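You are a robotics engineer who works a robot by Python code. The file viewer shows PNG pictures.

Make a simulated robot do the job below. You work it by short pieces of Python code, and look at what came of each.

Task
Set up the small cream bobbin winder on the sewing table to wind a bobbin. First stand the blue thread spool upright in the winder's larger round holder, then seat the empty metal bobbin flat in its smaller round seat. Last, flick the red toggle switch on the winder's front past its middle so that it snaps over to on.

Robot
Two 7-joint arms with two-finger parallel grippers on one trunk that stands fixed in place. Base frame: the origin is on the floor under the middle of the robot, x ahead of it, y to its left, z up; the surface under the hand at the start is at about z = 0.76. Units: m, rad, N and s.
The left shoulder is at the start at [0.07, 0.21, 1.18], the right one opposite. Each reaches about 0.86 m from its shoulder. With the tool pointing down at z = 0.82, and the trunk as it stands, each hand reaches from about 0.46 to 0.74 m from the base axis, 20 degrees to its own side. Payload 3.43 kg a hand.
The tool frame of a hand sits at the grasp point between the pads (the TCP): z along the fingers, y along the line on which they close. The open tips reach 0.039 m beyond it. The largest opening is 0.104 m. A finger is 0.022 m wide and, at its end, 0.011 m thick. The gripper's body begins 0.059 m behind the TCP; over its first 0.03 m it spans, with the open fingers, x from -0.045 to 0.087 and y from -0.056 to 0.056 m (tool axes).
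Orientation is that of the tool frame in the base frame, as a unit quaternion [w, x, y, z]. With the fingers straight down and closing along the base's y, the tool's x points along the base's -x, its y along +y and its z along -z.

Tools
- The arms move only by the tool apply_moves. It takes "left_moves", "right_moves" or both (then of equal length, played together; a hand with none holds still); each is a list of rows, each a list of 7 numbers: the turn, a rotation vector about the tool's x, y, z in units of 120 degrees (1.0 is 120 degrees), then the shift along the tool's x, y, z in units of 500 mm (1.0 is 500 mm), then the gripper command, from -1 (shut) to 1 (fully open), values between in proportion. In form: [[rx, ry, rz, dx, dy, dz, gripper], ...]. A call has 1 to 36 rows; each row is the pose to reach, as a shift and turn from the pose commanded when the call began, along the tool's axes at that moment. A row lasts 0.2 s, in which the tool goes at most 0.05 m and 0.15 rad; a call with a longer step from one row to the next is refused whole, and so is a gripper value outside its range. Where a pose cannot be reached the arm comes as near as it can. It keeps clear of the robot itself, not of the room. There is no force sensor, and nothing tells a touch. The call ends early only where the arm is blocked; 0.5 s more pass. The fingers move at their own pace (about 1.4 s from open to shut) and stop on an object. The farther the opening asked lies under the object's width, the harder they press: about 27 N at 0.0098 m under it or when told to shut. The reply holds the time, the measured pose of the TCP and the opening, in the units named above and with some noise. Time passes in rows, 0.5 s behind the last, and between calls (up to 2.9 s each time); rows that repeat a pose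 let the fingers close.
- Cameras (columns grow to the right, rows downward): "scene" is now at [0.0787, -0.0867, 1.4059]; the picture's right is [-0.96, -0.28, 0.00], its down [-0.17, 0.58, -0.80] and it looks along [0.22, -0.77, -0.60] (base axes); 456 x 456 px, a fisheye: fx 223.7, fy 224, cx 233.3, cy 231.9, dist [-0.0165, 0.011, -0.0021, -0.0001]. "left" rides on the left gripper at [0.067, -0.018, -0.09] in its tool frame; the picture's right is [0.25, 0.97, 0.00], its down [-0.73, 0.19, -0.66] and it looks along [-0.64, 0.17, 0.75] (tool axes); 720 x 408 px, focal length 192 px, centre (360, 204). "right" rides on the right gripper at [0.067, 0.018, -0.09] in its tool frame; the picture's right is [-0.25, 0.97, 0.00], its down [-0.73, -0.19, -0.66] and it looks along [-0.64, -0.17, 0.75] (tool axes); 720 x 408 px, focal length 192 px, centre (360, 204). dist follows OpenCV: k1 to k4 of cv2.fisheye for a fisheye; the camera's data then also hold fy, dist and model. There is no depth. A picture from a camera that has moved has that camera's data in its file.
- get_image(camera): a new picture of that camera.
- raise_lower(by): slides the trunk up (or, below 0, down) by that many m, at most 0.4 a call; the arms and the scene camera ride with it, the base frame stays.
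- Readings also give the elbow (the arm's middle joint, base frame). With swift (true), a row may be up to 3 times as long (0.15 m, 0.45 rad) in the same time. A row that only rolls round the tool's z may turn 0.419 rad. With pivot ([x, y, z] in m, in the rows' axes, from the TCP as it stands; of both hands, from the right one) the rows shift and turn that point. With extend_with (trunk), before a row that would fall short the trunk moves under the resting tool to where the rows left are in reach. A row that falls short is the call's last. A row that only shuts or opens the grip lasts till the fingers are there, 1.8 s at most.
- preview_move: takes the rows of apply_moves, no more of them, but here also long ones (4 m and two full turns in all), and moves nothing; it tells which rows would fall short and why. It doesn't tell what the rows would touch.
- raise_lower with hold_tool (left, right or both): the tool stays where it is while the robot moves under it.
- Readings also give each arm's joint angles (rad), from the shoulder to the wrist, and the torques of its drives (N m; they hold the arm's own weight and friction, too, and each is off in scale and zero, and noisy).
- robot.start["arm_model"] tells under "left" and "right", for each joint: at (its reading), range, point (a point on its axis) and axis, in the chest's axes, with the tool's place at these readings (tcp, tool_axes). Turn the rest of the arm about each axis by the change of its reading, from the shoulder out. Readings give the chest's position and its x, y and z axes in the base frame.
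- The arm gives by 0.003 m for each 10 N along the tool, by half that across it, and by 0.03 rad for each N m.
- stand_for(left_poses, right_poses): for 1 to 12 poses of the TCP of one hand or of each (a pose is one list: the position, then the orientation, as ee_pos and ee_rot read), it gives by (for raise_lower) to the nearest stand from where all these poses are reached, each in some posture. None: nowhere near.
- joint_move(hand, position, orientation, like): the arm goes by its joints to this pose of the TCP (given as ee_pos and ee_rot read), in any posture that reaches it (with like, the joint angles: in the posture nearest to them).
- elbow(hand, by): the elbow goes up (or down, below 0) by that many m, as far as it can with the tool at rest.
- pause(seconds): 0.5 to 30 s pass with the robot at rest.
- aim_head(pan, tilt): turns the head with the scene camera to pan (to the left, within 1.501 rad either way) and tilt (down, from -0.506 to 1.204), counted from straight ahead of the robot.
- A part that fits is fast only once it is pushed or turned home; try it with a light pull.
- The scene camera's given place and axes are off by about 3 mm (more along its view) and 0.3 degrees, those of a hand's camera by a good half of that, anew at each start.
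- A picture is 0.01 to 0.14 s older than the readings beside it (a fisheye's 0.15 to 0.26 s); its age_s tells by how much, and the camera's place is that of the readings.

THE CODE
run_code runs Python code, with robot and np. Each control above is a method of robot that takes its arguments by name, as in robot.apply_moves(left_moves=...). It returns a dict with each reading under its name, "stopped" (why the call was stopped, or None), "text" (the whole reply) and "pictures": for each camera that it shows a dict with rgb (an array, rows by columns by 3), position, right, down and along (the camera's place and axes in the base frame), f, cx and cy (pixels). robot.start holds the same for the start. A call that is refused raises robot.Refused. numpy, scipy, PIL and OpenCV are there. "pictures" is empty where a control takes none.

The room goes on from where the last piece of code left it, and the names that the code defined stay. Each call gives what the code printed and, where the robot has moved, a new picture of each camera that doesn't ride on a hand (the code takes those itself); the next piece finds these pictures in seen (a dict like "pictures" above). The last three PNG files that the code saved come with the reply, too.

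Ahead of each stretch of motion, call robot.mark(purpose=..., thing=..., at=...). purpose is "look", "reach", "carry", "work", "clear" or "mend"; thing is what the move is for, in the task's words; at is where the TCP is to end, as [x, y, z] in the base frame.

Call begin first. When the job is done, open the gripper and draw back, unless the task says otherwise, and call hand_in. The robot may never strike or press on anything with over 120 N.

Request:
begin()

```text
The code runs in /workdir/runs/start0.
clock: 0.0
left_ee_pos: [0.3723, -0.0624, 1.1245]
left_ee_rot: [0.0, 0.0, 1.0, 0.0]
left_gripper_width: 0.1044
left_joint angles: [2.199, -0.009, -1.506, 1.812, -1.454, 0.62, -2.833]
left_joint torques: [14.81, 3.63, 5.64, -5.07, 0.1, 0.01, 0.14]
left_elbow: [0.3553, 0.1747, 1.3896]
right_ee_pos: [0.3634, -0.499, 1.1129]
right_ee_rot: [0.0, 0.0, 1.0, 0.0]
right_gripper_width: 0.1041
right_joint angles: [-0.089, 2.255, 0.058, 1.829, -1.311, 0.637, 1.967]
right_joint torques: [7.97, 16.09, 5.8, -1.66, 0.24, 0.03, 0.03]
right_elbow: [0.1205, -0.4853, 1.4023]
trunk travel left (down, up): [-0.675, 0.265]
chest position: [0.0028, -0.0022, 1.1797]
chest axes: [[1.0, 0.0002, -0.003], [-0.0002, 1.0, 0.0023], [0.003, -0.0023, 1.0]]
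head pan, tilt: [-1.286, 0.641]
at 0 s; pictures: scene
```

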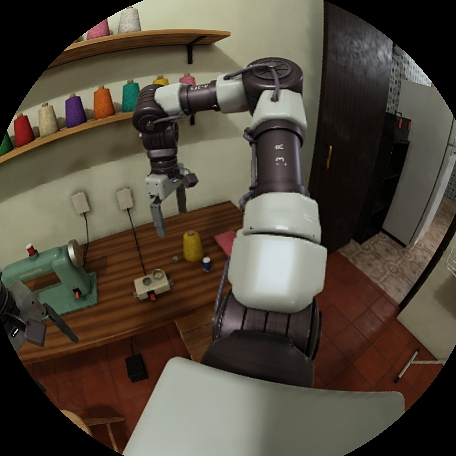

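```python
from PIL import Image
import cv2
print(robot.start.keys())
print(robot.start['arm_model'])
print(robot.start['text'])
pics={}
for c in ['scene','left','right']:
    r=robot.get_image(camera=c)
    p=r['pictures'][c]
    pics[c]=p
    print(c,{k:v for k,v in p.items() if k!='rgb'})
Image.fromarray(pics['scene']['rgb']).crop((110,200,260,330)).resize((1200,1040),Image.BICUBIC).save('scene_c.png')
Image.fromarray(pics['left']['rgb']).resize((1440,816),Image.BICUBIC).save('left.png')
Image.fromarray(pics['right']['rgb']).resize((1440,816),Image.BICUBIC).save('right.png')
```

```text
dict_keys(['stopped', 'text', 'clock', 'left_ee_pos', 'left_ee_rot', 'left_gripper_width', 'left_joint angles', 'left_joint torques', 'left_elbow', 'right_ee_pos', 'right_ee_rot', 'right_gripper_width', 'right_joint angles', 'right_joint torques', 'right_elbow', 'trunk travel left (down, up)', 'chest position', 'chest axes', 'head pan, tilt', 'pictures', 'arm_model'])
{'left': {'at': [2.19946, -0.0082, -1.50674, 1.812, -1.45299, 0.61924, -2.83302], 'range': [[-1.15192, 2.96706], [-0.40143, 2.56563], [-2.56563, 2.56563], [0.03491, 2.51327], [-1.46608, 1.46608], [-2.00713, 2.00713], [-3.00197, 3.00197]], 'point': [[0.0665, 0.1415, 0.0001], [0.0665, 0.2122, 0.0], [0.1525, 0.2115, 0.0629], [0.3518, 0.1795, 0.2111], [0.3225, -0.0437, 0.208], [0.3647, -0.0573, 0.1466], [0.365, -0.0575, 0.0916]], 'axis': [[0.0, -1.0, 0.0023], [-0.5904, 0.0018, 0.8071], [-0.8071, 0.0069, -0.5904], [0.5888, -0.0659, -0.8056], [-0.7731, 0.2451, -0.585], [0.3035, 0.9528, -0.0019], [-0.0048, 0.0036, 1.0]], 'slides': [False, False, False, False, False, False, False], 'tcp': [0.3657, -0.058, -0.0529], 'tool_axes': [[-1.0, -0.0001, -0.0048], [-0.0001, 1.0, -0.0036], [0.0048, -0.0036, -1.0]]}, 'right': {'at': [-0.08831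, 2.25531, 0.0569, 1.82841, -1.31092, 0.63757, 1.96716], 'range': [[-1.15192, 2.96706], [-0.40143, 2.56563], [-2.56563, 2.56563], [0.03491, 2.51327], [-1.46608, 1.46608], [-2.00713, 2.00713], [-3.00197, 3.00197]], 'point': [[0.0665, -0.1361, 0.0008], [0.0665, -0.2068, 0.0009], [0.0722, -0.2892, 0.0682], [0.1159, -0.4804, 0.224], [0.3376, -0.451, 0.1974], [0.3554, -0.4929, 0.1368], [0.3558, -0.4931, 0.0818]], 'axis': [[0.0, -1.0, 0.0023], [-0.9964, 0.0002, 0.0853], [0.0539, -0.7733, 0.6317], [0.0093, 0.633, 0.7741], [0.3065, -0.7387, 0.6004], [0.9223, 0.3865, 0.0047], [0.0068, -0.004, -1.0]], 'slides': [False, False, False, False, False, False, False], 'tcp': [0.3568, -0.4937, -0.0627], 'tool_axes': [[-1.0, -0.0005, -0.0068], [-0.0005, 1.0, -0.004], [0.0068, -0.004, -1.0]]}}
clock: 0.0
left_ee_pos: [0.3723, -0.0624, 1.1245]
left_ee_rot: [0.0, 0.0, 1.0, 0.0]
left_gripper_width: 0.1044
left_joint angles: [2.199, -0.009, -1.506, 1.812, -1.454, 0.62, -2.833]
left_joint torques: [14.81, 3.63, 5.64, -5.07, 0.1, 0.01, 0.14]
left_elbow: [0.3553, 0.1747, 1.3896]
right_ee_pos: [0.3634, -0.499, 1.1129]
right_ee_rot: [0.0, 0.0, 1.0, 0.0]
right_gripper_width: 0.1041
right_joint angles: [-0.089, 2.255, 0.058, 1.829, -1.311, 0.637, 1.967]
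right_joint torques: [7.97, 16.09, 5.8, -1.66, 0.24, 0.03, 0.03]
right_elbow: [0.1205, -0.4853, 1.4023]
trunk travel left (down, up): [-0.675, 0.265]
chest position: [0.0028, -0.0022, 1.1797]
chest axes: [[1.0, 0.0002, -0.003], [-0.0002, 1.0, 0.0023], [0.003, -0.0023, 1.0]]
head pan, tilt: [-1.286, 0.641]
scene {'position': array([ 0.0787, -0.0867,  1.4059]), 'right': array([-0.9596, -0.2815,  0.0022]), 'down': array([-0.1708,  0.5758, -0.7996]), 'along': array([ 0.2238, -0.7676, -0.6005]), 'f': 223.7, 'cx': 233.3, 'cy': 231.9, 'fy': 224.0, 'dist': array([-0.0165,  0.011 , -0.0021, -0.0001]), 'model': 'fisheye', 'age_s': 0.19}
left {'position': array([ 0.3061, -0.0795,  1.2144]), 'right': array([-0.2542,  0.9671,  0.0017]), 'down': array([0.7297, 0.1907, 0.6567]), 'along': array([ 0.6348,  0.1681, -0.7542]), 'f': 191.5, 'cx': 360.0, 'cy': 204.0, 'age_s': 0.041}
right {'position': array([ 0.2956, -0.4815,  1.2013]), 'right': array([2.520e-01, 9.678e-01, 9.000e-04]), 'down': array([ 0.7282, -0.1902,  0.6584]), 'along': array([ 0.6373, -0.1652, -0.7527]), 'f': 191.5, 'cx': 360.0, 'cy': 204.0, 'age_s': 0.049}
at 0 s; pictures: scene_c.png, left.png, right.png
```

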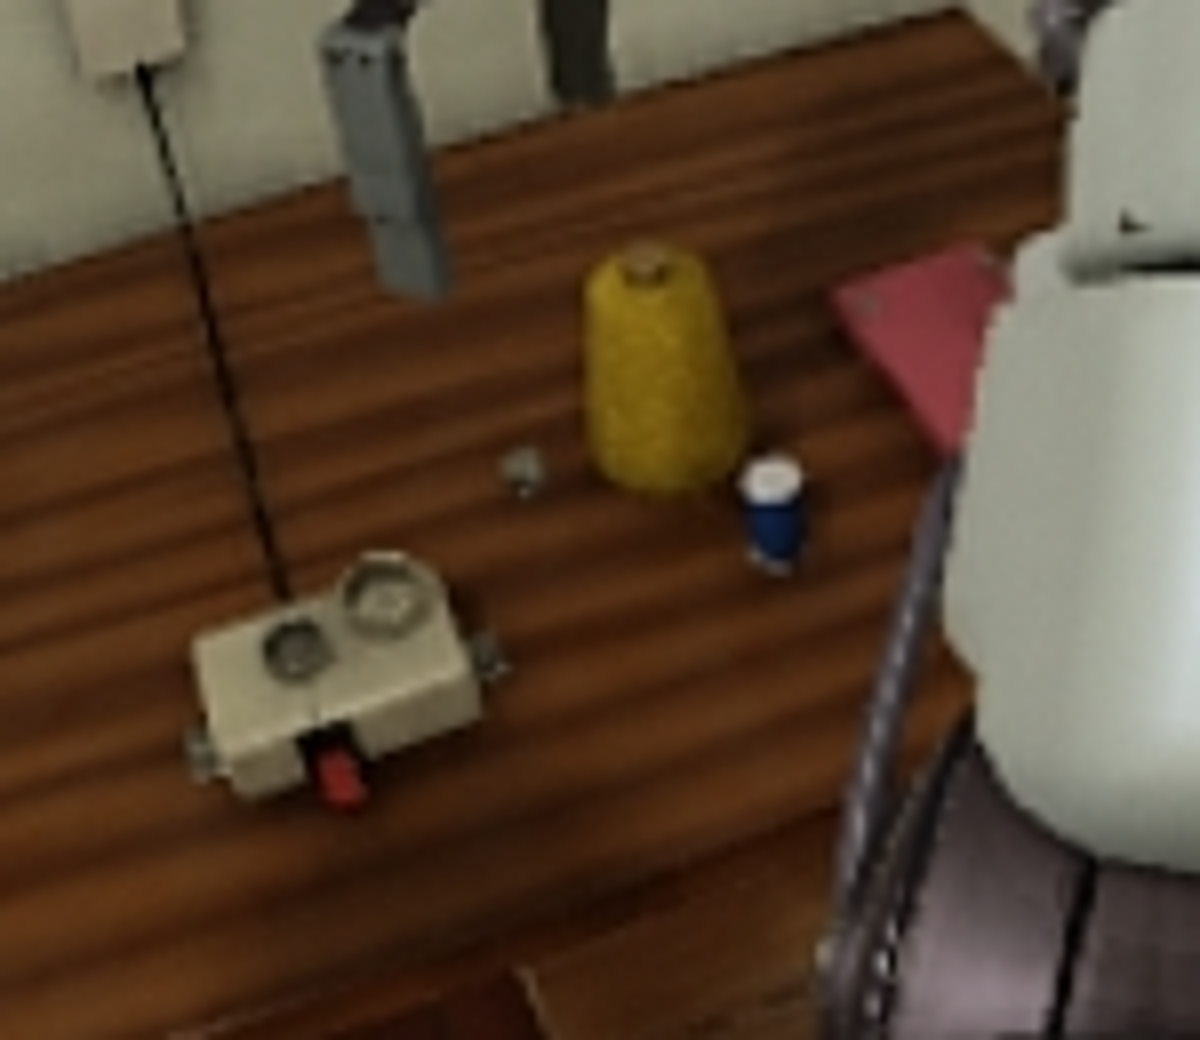

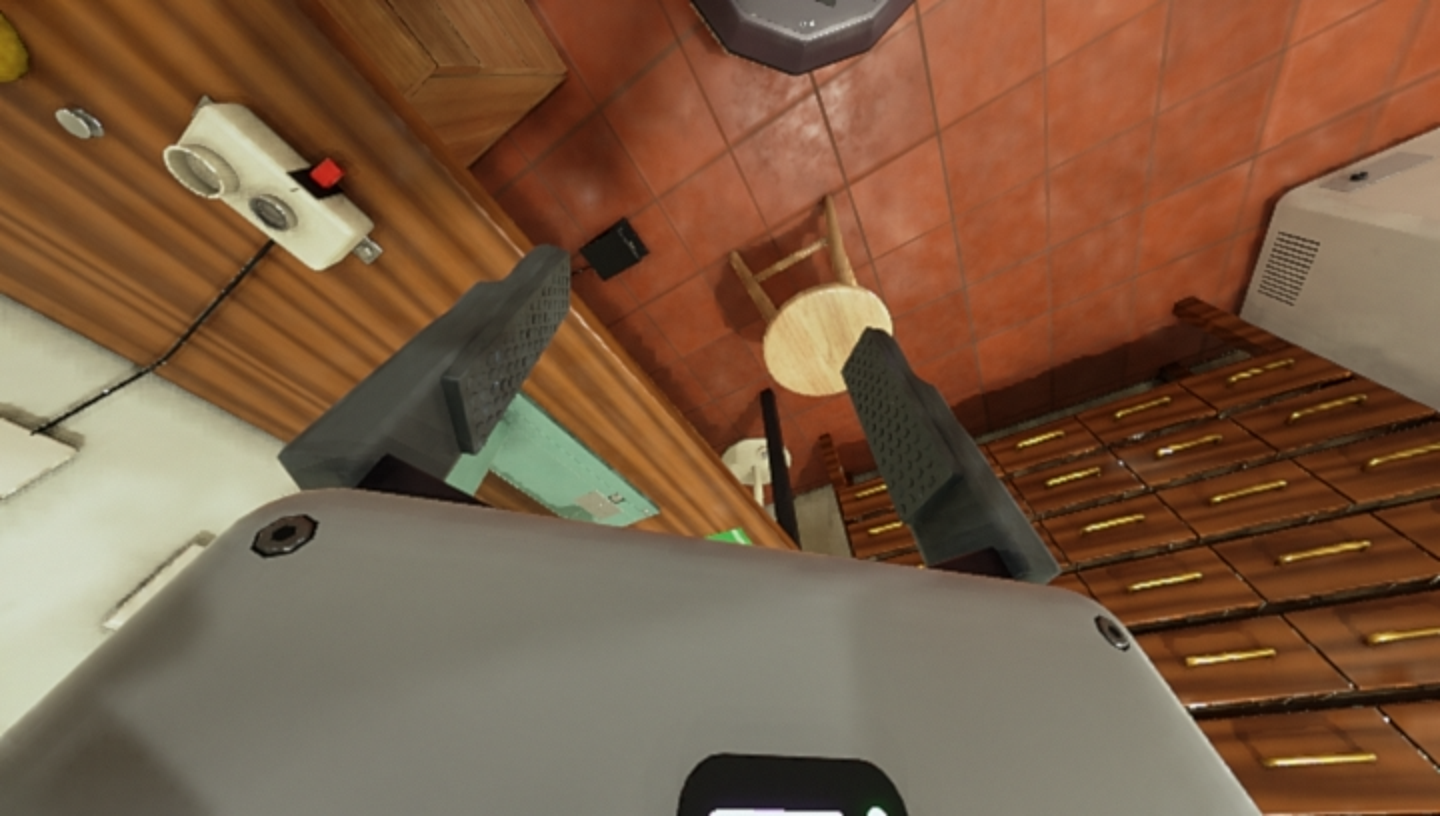

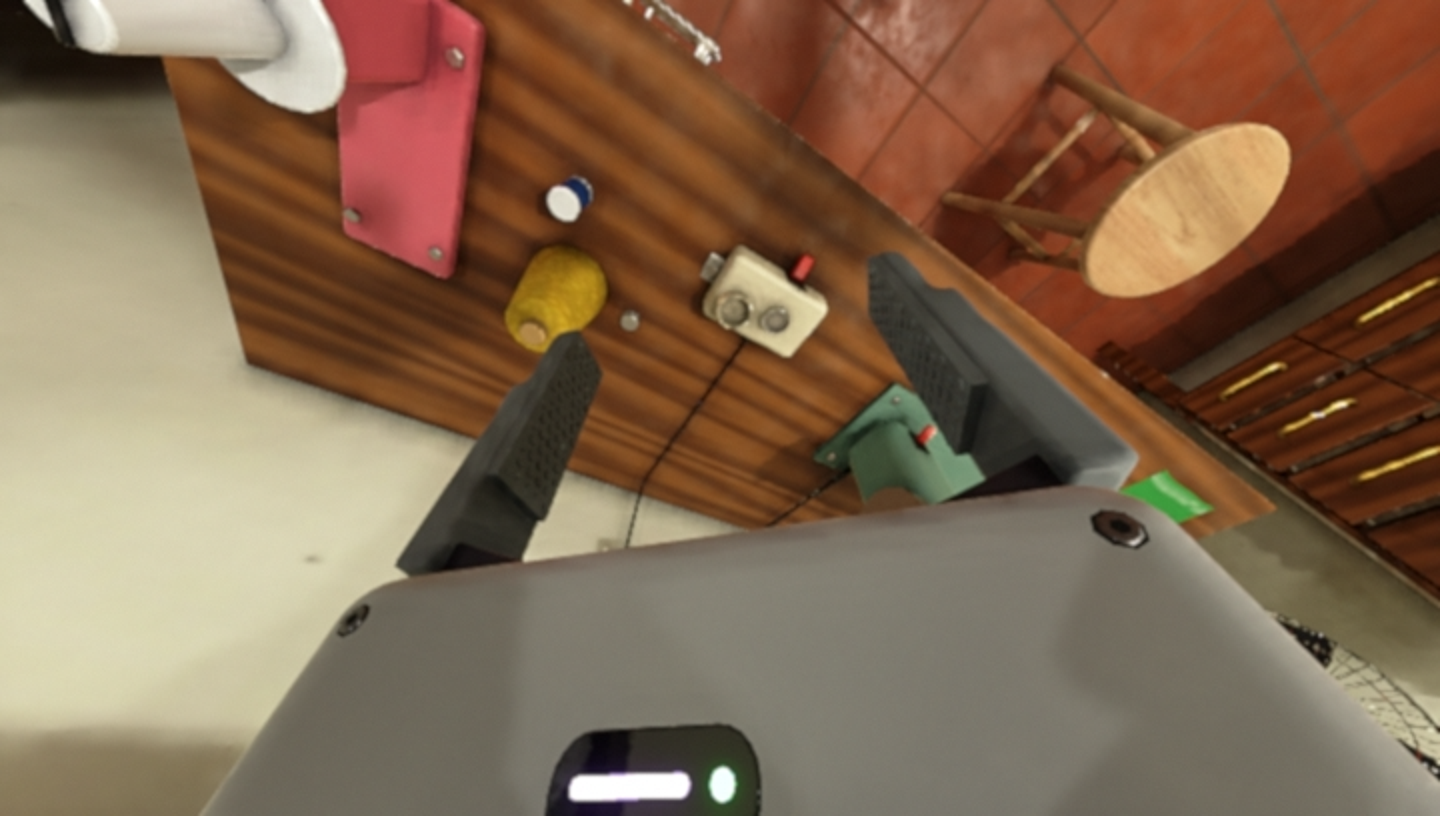

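```python
from scipy.spatial.transform import Rotation as Rot
from PIL import ImageDraw
def grab(c,n=4):
    ps=[robot.get_image(camera=c)['pictures'][c] for i in range(n)]
    p=dict(ps[0]); p['rgb']=np.mean([q['rgb'].astype(float) for q in ps],0).round().astype(np.uint8)
    for k in ['position','right','down','along']:
        p[k]=np.mean([q[k] for q in ps],0)
    return p
def ray(p,u,v):
    if p.get('model')=='fisheye':
        K=np.array([[p['f'],0,p['cx']],[0,p['fy'],p['cy']],[0,0,1]])
        xy=cv2.fisheye.undistortPoints(np.array([[[u,v]]],float),K,np.array(p['dist'],float))[0,0]
        x,y=xy
    else:
        x=(u-p['cx'])/p['f']; y=(v-p['cy'])/p['f']
    d=x*p['right']+y*p['down']+p['along']
    return np.array(p['position']),d/np.linalg.norm(d)
def proj(p,X):
    X=np.atleast_2d(np.array(X,float))-p['position']
    M=np.array([p['right'],p['down'],p['along']]).T
    c=np.linalg.solve(M,X.T).T
    if p.get('model')=='fisheye':
        r=np.hypot(c[:,0],c[:,1]); th=np.arctan2(r,c[:,2]); k=p['dist']
        td=th*(1+k[0]*th**2+k[1]*th**4+k[2]*th**6+k[3]*th**8)
        return np.c_[p['cx']+p['f']*td*c[:,0]/r,p['cy']+p['fy']*td*c[:,1]/r]
    return np.c_[p['cx']+p['f']*c[:,0]/c[:,2],p['cy']+p['f']*c[:,1]/c[:,2]]
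def onz(p,u,v,z):
    o,d=ray(p,u,v); return o+d*(z-o[2])/d[2]
def tri(obs):
    A=np.zeros((3,3));b=np.zeros(3);rs=[]
    for p,u,v in obs:
        o,d=ray(p,u,v);M=np.eye(3)-np.outer(d,d);A+=M;b+=M@o;rs.append((o,M))
    X=np.linalg.solve(A,b)
    return X,[round(float(np.linalg.norm(M@(X-o))),4) for o,M in rs]
def crop(p,box,s,name,pts=None,grid=10,gamma=1.0):
    # pixel coords: integer = pixel centre
    a=p['rgb']
    if gamma!=1: a=(255*(a/255.)**gamma).astype(np.uint8)
    im=Image.fromarray(a).crop(box).resize(((box[2]-box[0])*s,(box[3]-box[1])*s),Image.BICUBIC)
    d=ImageDraw.Draw(im)
    f=lambda u,v:((u-box[0]+.5)*s,(v-box[1]+.5)*s)
    if grid:
        for u in range((box[0]//grid+1)*grid,box[2],grid):
            x,_=f(u,0);d.line([(x,0),(x,8)],fill='yellow');d.text((x+2,8),str(u),fill='yellow')
        for v in range((box[1]//grid+1)*grid,box[3],grid):
            _,y=f(0,v);d.line([(0,y),(8,y)],fill='yellow');d.text((10,y-4),str(v),fill='yellow')
        for u in range((box[0]//grid+1)*grid,box[2],grid):
            for v in range((box[1]//grid+1)*grid,box[3],grid):
                x,y=f(u,v); d.ellipse([x-1,y-1,x+1,y+1],fill='cyan')
    if pts is not None:
        for u,v in pts:
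            x,y=f(u,v); d.ellipse([x-1.5,y-1.5,x+1.5,y+1.5],fill='magenta')
    im.save(name)
P0={c:grab(c,6) for c in ['scene','left','right']}
crop(P0['scene'],(125,220,225,310),12,'a.png')
crop(P0['left'],(0,20,200,150),7,'b.png')
crop(P0['right'],(240,75,430,190),8,'c.png')
```

```text
at 0 s; pictures: a.png, b.png, c.png
```

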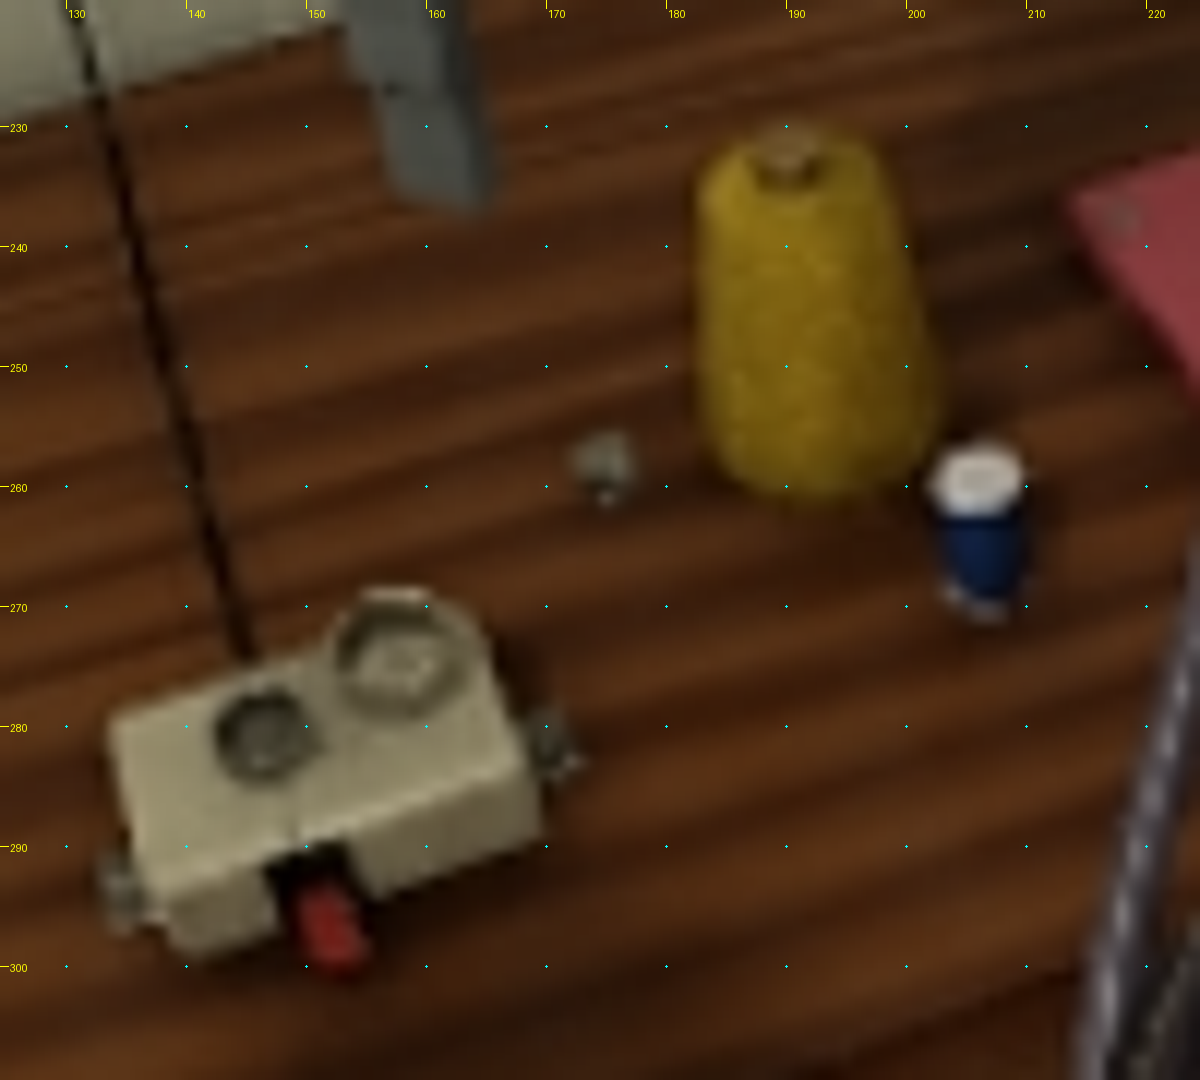

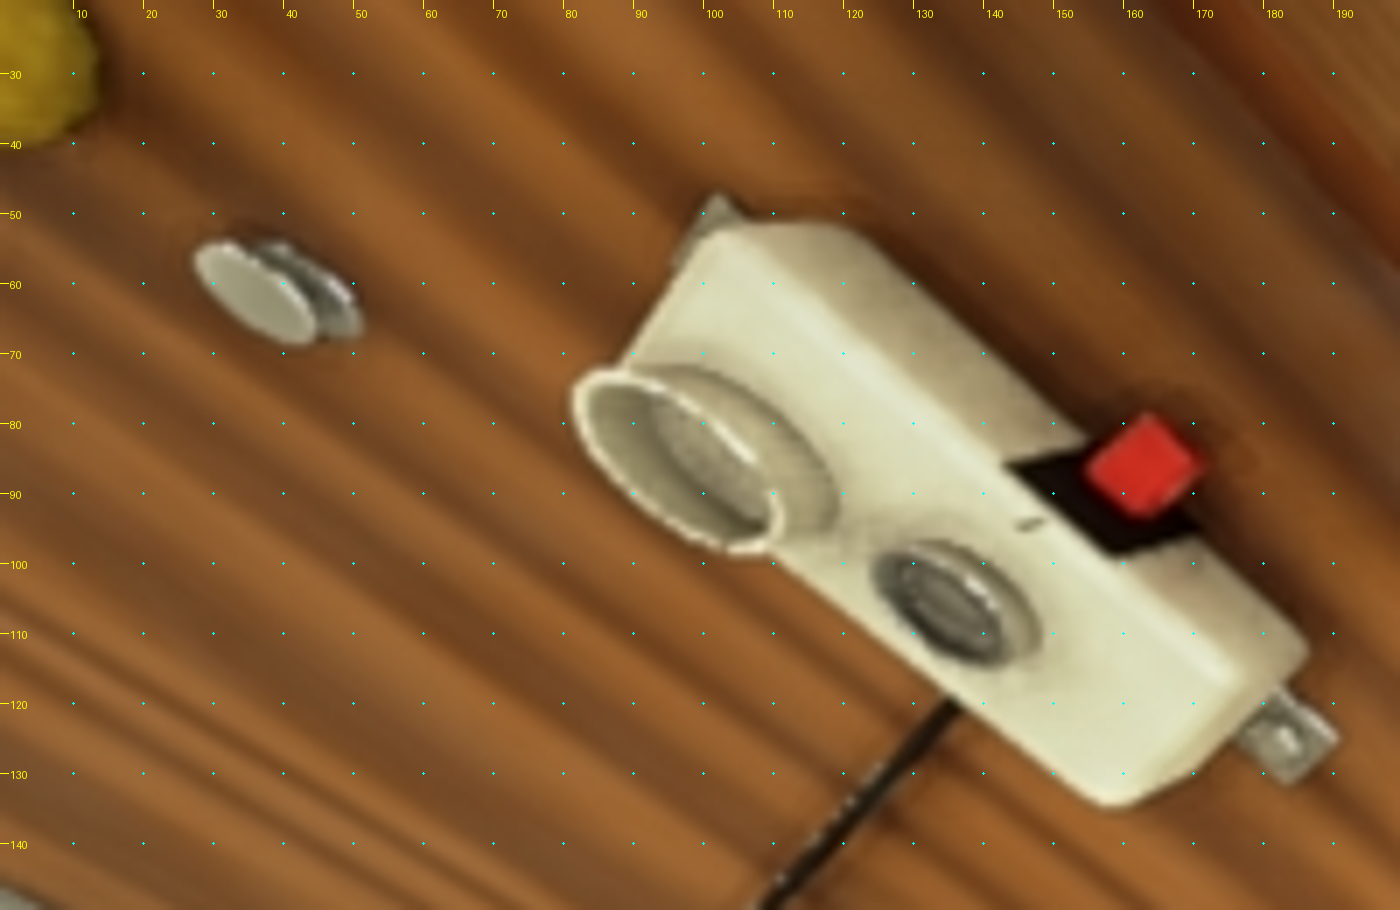

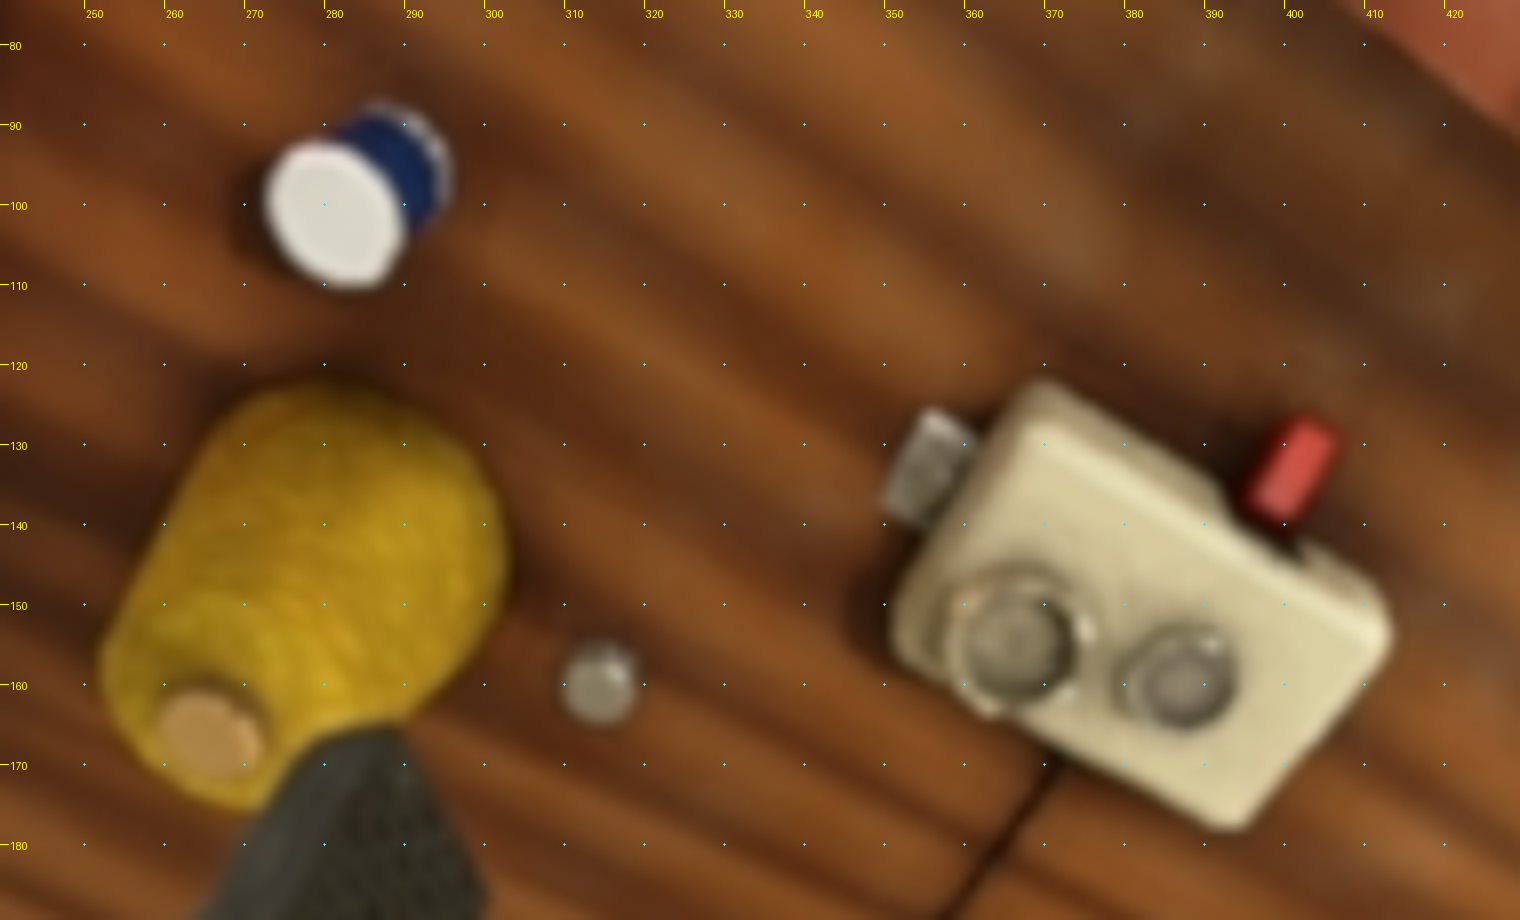

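```python
S,L,R=P0['scene'],P0['left'],P0['right']
np.set_printoptions(precision=4,suppress=True)
print('spool top',tri([(S,205.9,259.4),(R,281.3,101.4)]))
print('bobbin top',tri([(S,174.8,257.8),(L,36,61.5),(R,314.4,160.4)]))
print('holder',tri([(S,158.3,273.5),(L,96.2,85.5),(R,366,155.7)]))
print('seat',tri([(S,146.5,280.7),(L,134,106.3),(R,387,159.5)]))
print('switch tip',tri([(S,152.5,298),(L,163,86),(R,403.5,129)]))
print('cone top',tri([(S,190,231.8),(R,265.8,166.7)]))
print('corner back-left',tri([(S,133.7,279.3),(L,158,134.5),(R,393.5,178)]))
print('corner front-left',tri([(S,137.5,294),(L,176,116),(R,412.5,154)]))
print('corner front-right',tri([(S,168,283),(L,103,53),(R,368.5,128.5)]))
print('tab left',tri([(S,134.5,294),(L,183.5,125)]))
print('tab right',tri([(S,170.5,282),(R,355.5,133.5)]))
print('pink screw',tri([(S,217.7,237.3),(R,218,126.5)]))
for c,p in P0.items(): print(c,p['position'])
for pt in [(0,0),]: pass
print('table edge', [onz(R,u,v,0.76) for u,v in [(315,0),(435,98),(637,255),(123,181),(380,263)]])
```

```text
spool top (array([ 0.3458, -0.6389,  0.8222]), [0.0012, 0.0012])
bobbin top (array([ 0.4906, -0.6463,  0.7782]), [0.0037, 0.0021, 0.0021])
holder (array([ 0.4888, -0.5176,  0.8175]), [0.0009, 0.0006, 0.0004])
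seat (array([ 0.5142, -0.4741,  0.8127]), [0.0032, 0.0009, 0.0023])
switch tip (array([ 0.4686, -0.4277,  0.7869]), [0.003, 0.002, 0.0048])
cone top (array([ 0.4238, -0.6868,  0.9007]), [0.0017, 0.0017])
corner back-left (array([ 0.5754, -0.467 ,  0.7996]), [0.0044, 0.003, 0.0016])
corner front-left (array([ 0.5226, -0.4154,  0.7981]), [0.0038, 0.0023, 0.0017])
corner front-right (array([ 0.4395, -0.4997,  0.7996]), [0.0037, 0.0034, 0.0007])
tab left (array([ 0.5459, -0.4172,  0.7849]), [0.0023, 0.0023])
tab right (array([ 0.4553, -0.5327,  0.7667]), [0.0011, 0.0011])
pink screw (array([ 0.3548, -0.7914,  0.81  ]), [0.0008, 0.0008])
scene [ 0.0787 -0.0867  1.4059]
left [ 0.3061 -0.0795  1.2144]
right [ 0.2956 -0.4815  1.2013]
table edge [array([ 0.2356, -0.5392,  0.76  ]), array([ 0.4272, -0.3554,  0.76  ]), array([1.2116, 0.4256, 0.76  ]), array([ 0.4217, -1.1915,  0.76  ]), array([ 1.0084, -0.58  ,  0.76  ])]
at 0 s; pictures: none, as the robot has not moved
```

```python
crop(R,(190,150,320,300),8,'a.png',gamma=0.6)
crop(R,(420,115,580,260),8,'b.png',gamma=0.6)
crop(S,(125,80,215,240),7,'c.png',gamma=0.7)
def Rm(q): return Rot.from_quat([q[1],q[2],q[3],q[0]]).as_matrix()
def quat(M):
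    x,y,z,w=Rot.from_matrix(M).as_quat(); return [w,x,y,z]
def down(xdeg,tilt=0):
    # tool x toward azimuth xdeg; tilt>0 leans the wrist toward tool +x
    a=np.radians(xdeg); x=np.array([np.cos(a),np.sin(a),0]); z=np.array([0,0,-1.]); y=np.cross(z,x)
    return np.c_[x,y,z]@Rot.from_rotvec([0,-np.radians(tilt),0]).as_matrix()
print(down(180),down(180,20))
for name,p,xs in [('spool',[0.346,-0.639,0.84],[150,180,210]),('holder',[0.489,-0.518,0.88],[135,180,225,270]),('bobbin',[0.49,-0.646,0.81],[30,60,90,120]),('seat',[0.514,-0.474,0.85],[45,90,135])]:
    for x in xs:
        r=robot.stand_for(right_poses=[list(p)+quat(down(x))])
        print(name,x,r['text'])
```

```text
[[-1.  0.  0.]
 [ 0.  1.  0.]
 [ 0.  0. -1.]] [[-0.9397  0.      0.342 ]
 [ 0.      1.     -0.    ]
 [-0.342   0.     -0.9397]]
spool 150 by: 0.0
spool 180 by: 0.0
spool 210 by: 0.0
holder 135 by: 0.0
holder 180 by: 0.0
holder 225 by: 0.0
holder 270 by: 0.0
bobbin 30 by: -0.1
bobbin 60 by: -0.1
bobbin 90 by: -0.1
bobbin 120 by: -0.1
seat 45 by: -0.1
seat 90 by: -0.1
seat 135 by: -0.1
at 0 s; pictures: scene, a.png, b.png, c.png
```

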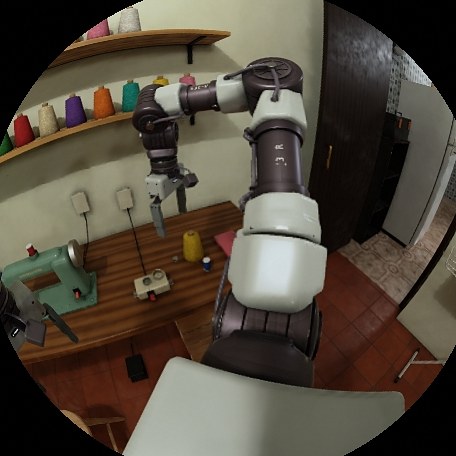

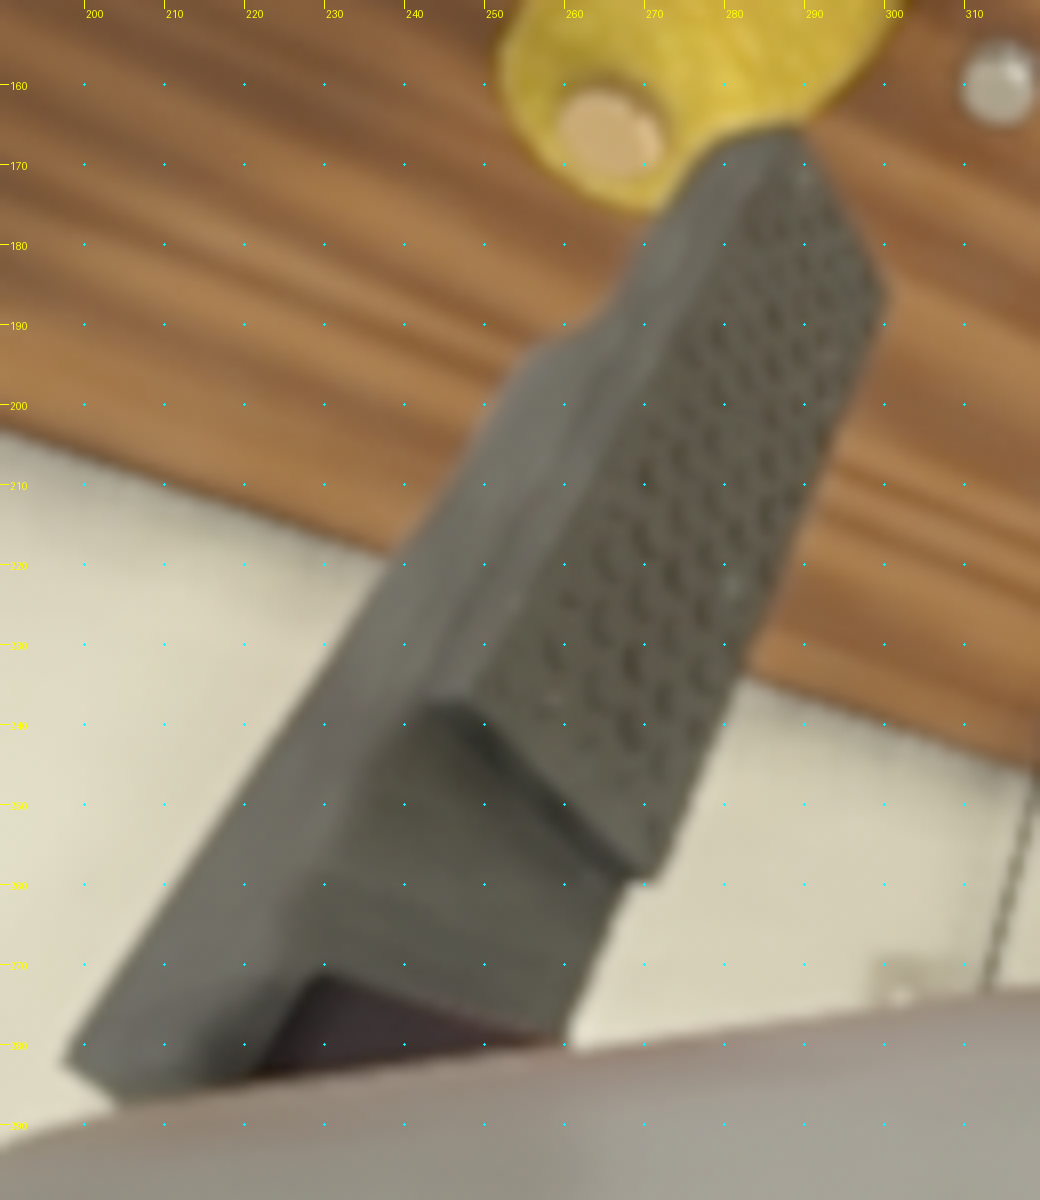

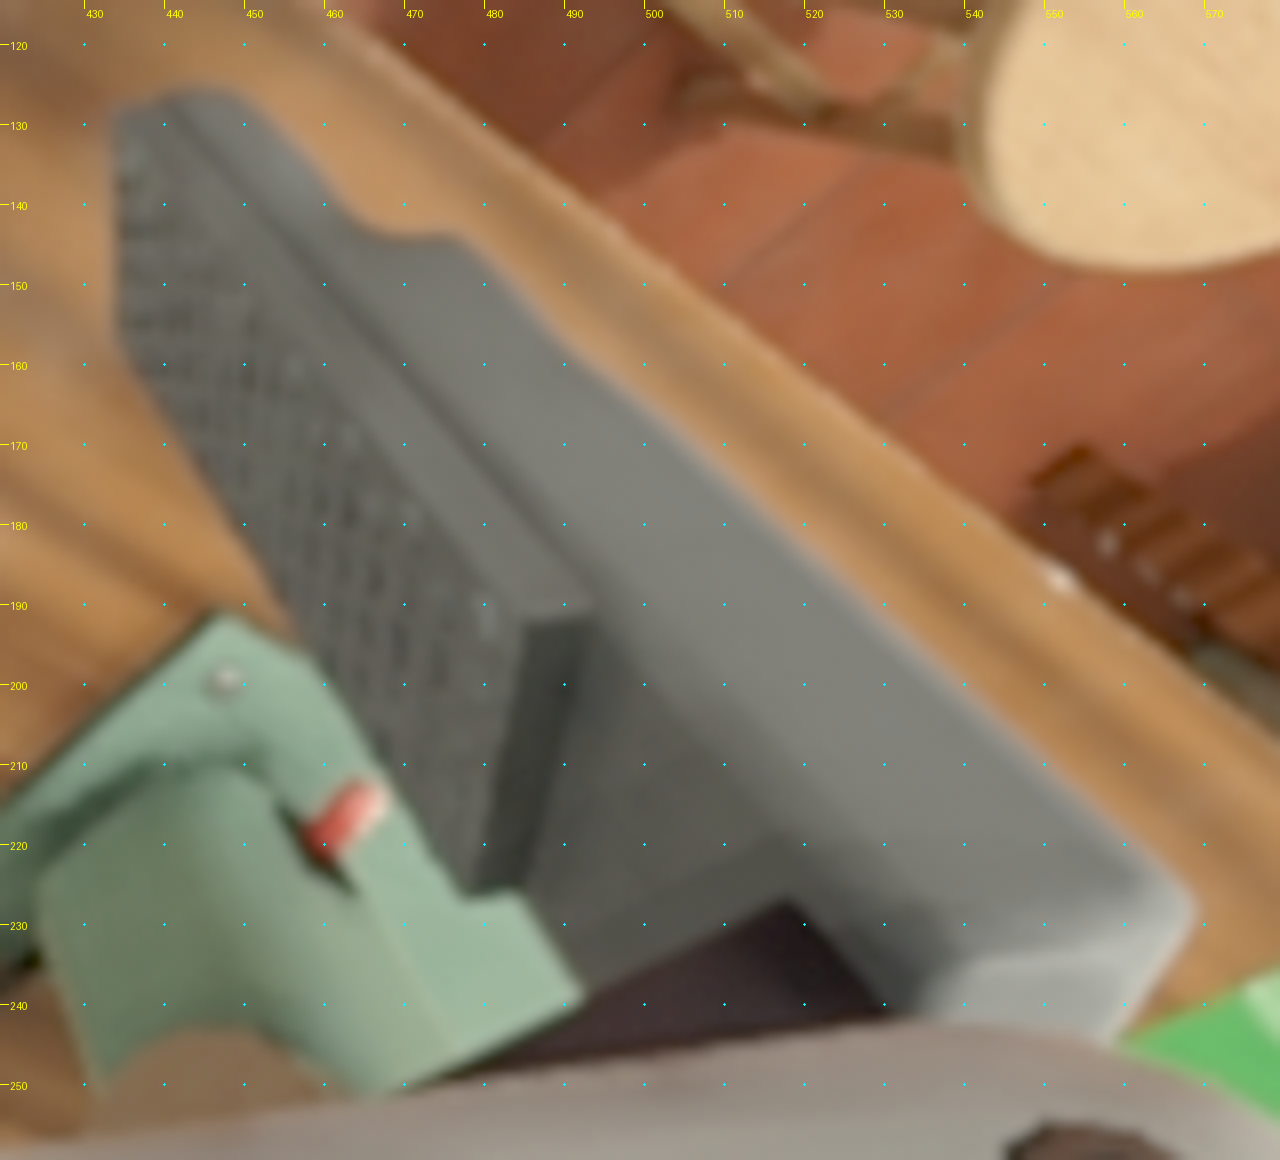

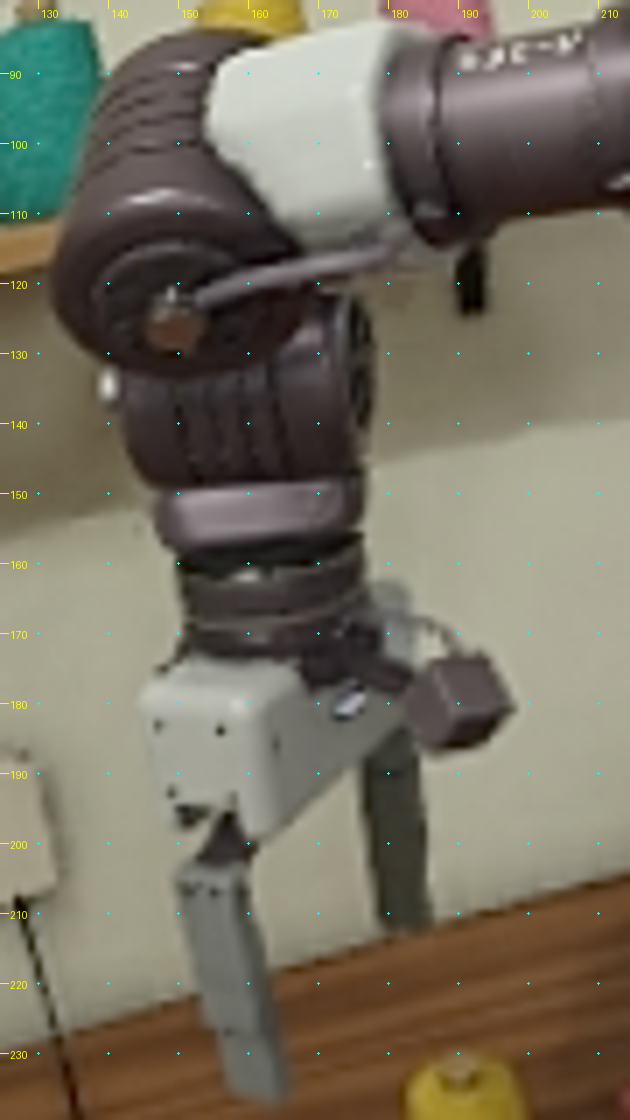

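```python
st=robot.start
def toolcam(p,pos,q):
    M=Rm(q); t=dict(p)
    t['position']=M.T@(p['position']-np.array(pos))
    for k in ['right','down','along']: t[k]=M.T@p[k]
    return t
rs=[robot.get_image(camera='right') for i in range(8)]
print(rs[0].keys())
print(rs[0]['text'])
RT=toolcam(R,st['right_ee_pos'],st['right_ee_rot'])
print({k:RT[k] for k in ['position','right','down','along']})
def onplane(p,u,v,ax,val):
    o,d=ray(p,u,v); return o+d*(val-o[ax])/d[ax]
for h in (0,0.5):
  print('h',h)
  for u,v in [(289.5,165),(300.7,186),(249,237),(272,259.5)]:
    print(onplane(RT,u+h,v+h,1,-0.052))
  for u,v in [(433.3,128),(433.5,158),(485,192),(478.5,226.5)]:
    print(onplane(RT,u+h,v+h,1,0.052))
for u,v in [(278,167),(257,193),(197,282),(448,126),(476,144),(569,228)]:
    print(onplane(RT,u,v,0,0.011))
```

```text
dict_keys(['stopped', 'text', 'taken', 'pictures'])
taken
{'position': array([ 0.0678,  0.0175, -0.0884]), 'right': array([-0.252 ,  0.9678, -0.0009]), 'down': array([-0.7282, -0.1902, -0.6584]), 'along': array([-0.6373, -0.1652,  0.7527])}
h 0
[ 0.0108 -0.052   0.0393]
[-0.0085 -0.052   0.0383]
[ 0.0113 -0.052  -0.0298]
[-0.0088 -0.052  -0.0296]
[0.0131 0.052  0.0362]
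[-0.0088  0.052   0.0363]
[ 0.0133  0.052  -0.0312]
[-0.0059  0.052  -0.0318]
h 0.5
[ 0.0101 -0.052   0.0396]
[-0.0093 -0.052   0.0386]
[ 0.0109 -0.052  -0.0298]
[-0.0093 -0.052  -0.0296]
[0.0132 0.052  0.0351]
[-0.0085  0.052   0.0351]
[ 0.0133  0.052  -0.0316]
[-0.0058  0.052  -0.0322]
[ 0.011  -0.0618  0.0402]
[ 0.011  -0.0658  0.0093]
[ 0.011  -0.0667 -0.0501]
[0.011  0.0619 0.0386]
[0.011  0.0661 0.0085]
[ 0.011   0.0666 -0.0505]
at 0 s; pictures: none, as the robot has not moved
```

```python
cur={'p':np.array(st['right_ee_pos'],float),'R':Rm(st['right_ee_rot']),'g':1.0}
def mkrow(p0,R0,p,Rr,g):
    rv=Rot.from_matrix(R0.T@Rr).as_rotvec()/np.radians(120)
    d=R0.T@(np.array(p)-p0)/0.5
    return [float(x) for x in list(rv)+list(d)+[g]]
def prev(poses):
    r=robot.preview_move(right_moves=[mkrow(cur['p'],cur['R'],p,Rr,1) for p,Rr in poses]); print(r['text']); return r
dz=0.1
up=np.array([0,0,dz])
sp=np.array([0.346,-0.639,0.84]);ho=np.array([0.489,-0.518,0.88]);bo=np.array([0.49,-0.646,0.80]);se=np.array([0.514,-0.474,0.85])
r=prev([(sp+up+[0,0,.08],down(180)),(sp+up,down(180)),(ho+up+[0,0,.04],down(180)),(ho+up,down(180)),(bo+up+[0,0,.12],down(120)),(bo+up+[0,0,.12],down(90)),(bo+up+[0,0,.12],down(60)),(bo+up+[0,0,.12],down(30))])
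print(r.keys())
def onwall(p,u,v,c):
    o,d=ray(p,u,v); t=(c-(o[0]-o[1]))/(d[0]-d[1]); return o+t*d
print('bracket',onwall(S,191,124,1.6),onwall(S,191,113,1.6),onwall(S,190,63,1.6),onwall(S,190,45,1.6))
for c in (1.3,1.35,1.4,1.45): print(c,onwall(S,125,114,c),onwall(S,60,133,c))
print([onz(S,u,v,0.76) for u,v in [(125,229),(230,201),(100,237)]])
```

```text
right hand would fall short: row 7, 8 (row 7: joint 1, 7 at its end (1 is at the shoulder); short by 0.001 m and 0.367 rad; another posture of the arm reaches the last pose; with extend_with the robot looks for a place from which the rows are in reach)
dict_keys(['stopped', 'text', 'right hand would fall short', 'pictures'])
bracket [ 0.5616 -1.0384  1.2415] [ 0.5596 -1.0404  1.2948] [ 0.5567 -1.0433  1.5361] [ 0.5556 -1.0444  1.625 ]
1.3 [ 0.6251 -0.6749  1.3537] [ 0.7903 -0.5097  1.3512]
1.35 [ 0.6492 -0.7008  1.3514] [ 0.8216 -0.5284  1.3488]
1.4 [ 0.6733 -0.7267  1.3491] [ 0.853  -0.547   1.3464]
1.45 [ 0.6974 -0.7526  1.3468] [ 0.8843 -0.5657  1.344 ]
[array([ 0.8805, -0.7728,  0.76  ]), array([ 0.4241, -1.1996,  0.76  ]), array([ 0.9851, -0.668 ,  0.76  ])]
at 0 s; pictures: scene
```

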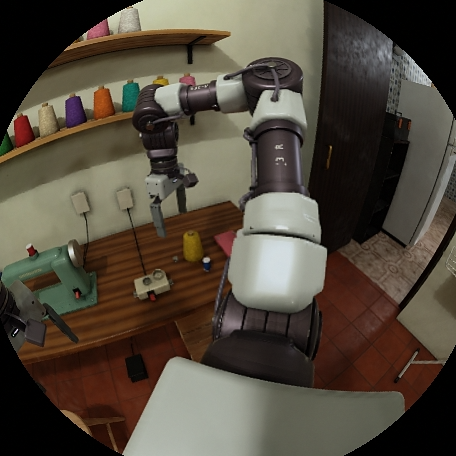

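```python
def view(p,X,half,name=None,n=700,upv=(0,0,1),gamma=1.0,pts=None):
    X=np.array(X,float); a=X-p['position']; D=np.linalg.norm(a); a/=D
    r=np.cross(a,upv); r/=np.linalg.norm(r); d=np.cross(a,r)
    g=np.linspace(-half,half,n); U,V=np.meshgrid(g,g)
    W=X+U[...,None]*r+V[...,None]*d
    uv=proj(p,W.reshape(-1,3)).reshape(n,n,2).astype(np.float32)
    im=cv2.remap(p['rgb'],uv[...,0],uv[...,1],cv2.INTER_CUBIC)
    if gamma!=1: im=(255*(im/255.)**gamma).astype(np.uint8)
    im=np.ascontiguousarray(im)
    if pts is not None:
        for Q in pts:
            q=np.array(Q)-p['position']; q=q*D/(q@a)
            x=(q@r+half)/(2*half)*(n-1); y=(q@d+half)/(2*half)*(n-1)
            cv2.circle(im,(int(round(x)),int(round(y))),1,(255,0,255),-1)
    if name: Image.fromarray(im).save(name)
    return im
w=[0.495,-0.47,0.79]
Image.fromarray(np.hstack([view(p,w,0.085,n=600,gamma=0.7) for p in (S,L,R)])).save('a.png')
def topv(p,c,half,z,n=700,gamma=0.8):
    g=np.linspace(-half,half,n); U,V=np.meshgrid(g,g)
    W=np.dstack([c[0]+U,c[1]-V,np.full_like(U,z)])
    uv=proj(p,W.reshape(-1,3)).reshape(n,n,2).astype(np.float32)
    im=cv2.remap(p['rgb'],uv[...,0],uv[...,1],cv2.INTER_CUBIC)
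    return (255*(im/255.)**gamma).astype(np.uint8)
Image.fromarray(np.hstack([topv(p,[0.5,-0.47],0.1,0.80,n=600) for p in (S,L,R)])).save('b.png')
Image.fromarray(np.hstack([view(p,[0.42,-0.66,0.81],0.12,n=700,gamma=0.7) for p in (S,R)])).save('c.png')
for u,v in [(200,290),(360,266),(530,243),(178,311),(559,264)]: print(onplane(RT,u,v,2,-0.059))
```

```text
[ 0.0194 -0.0505 -0.059 ]
[ 0.0202  0.0051 -0.059 ]
[ 0.0198  0.0487 -0.059 ]
[ 0.0065 -0.0733 -0.059 ]
[ 0.007   0.0596 -0.059 ]
at 0 s; pictures: a.png, b.png, c.png
```

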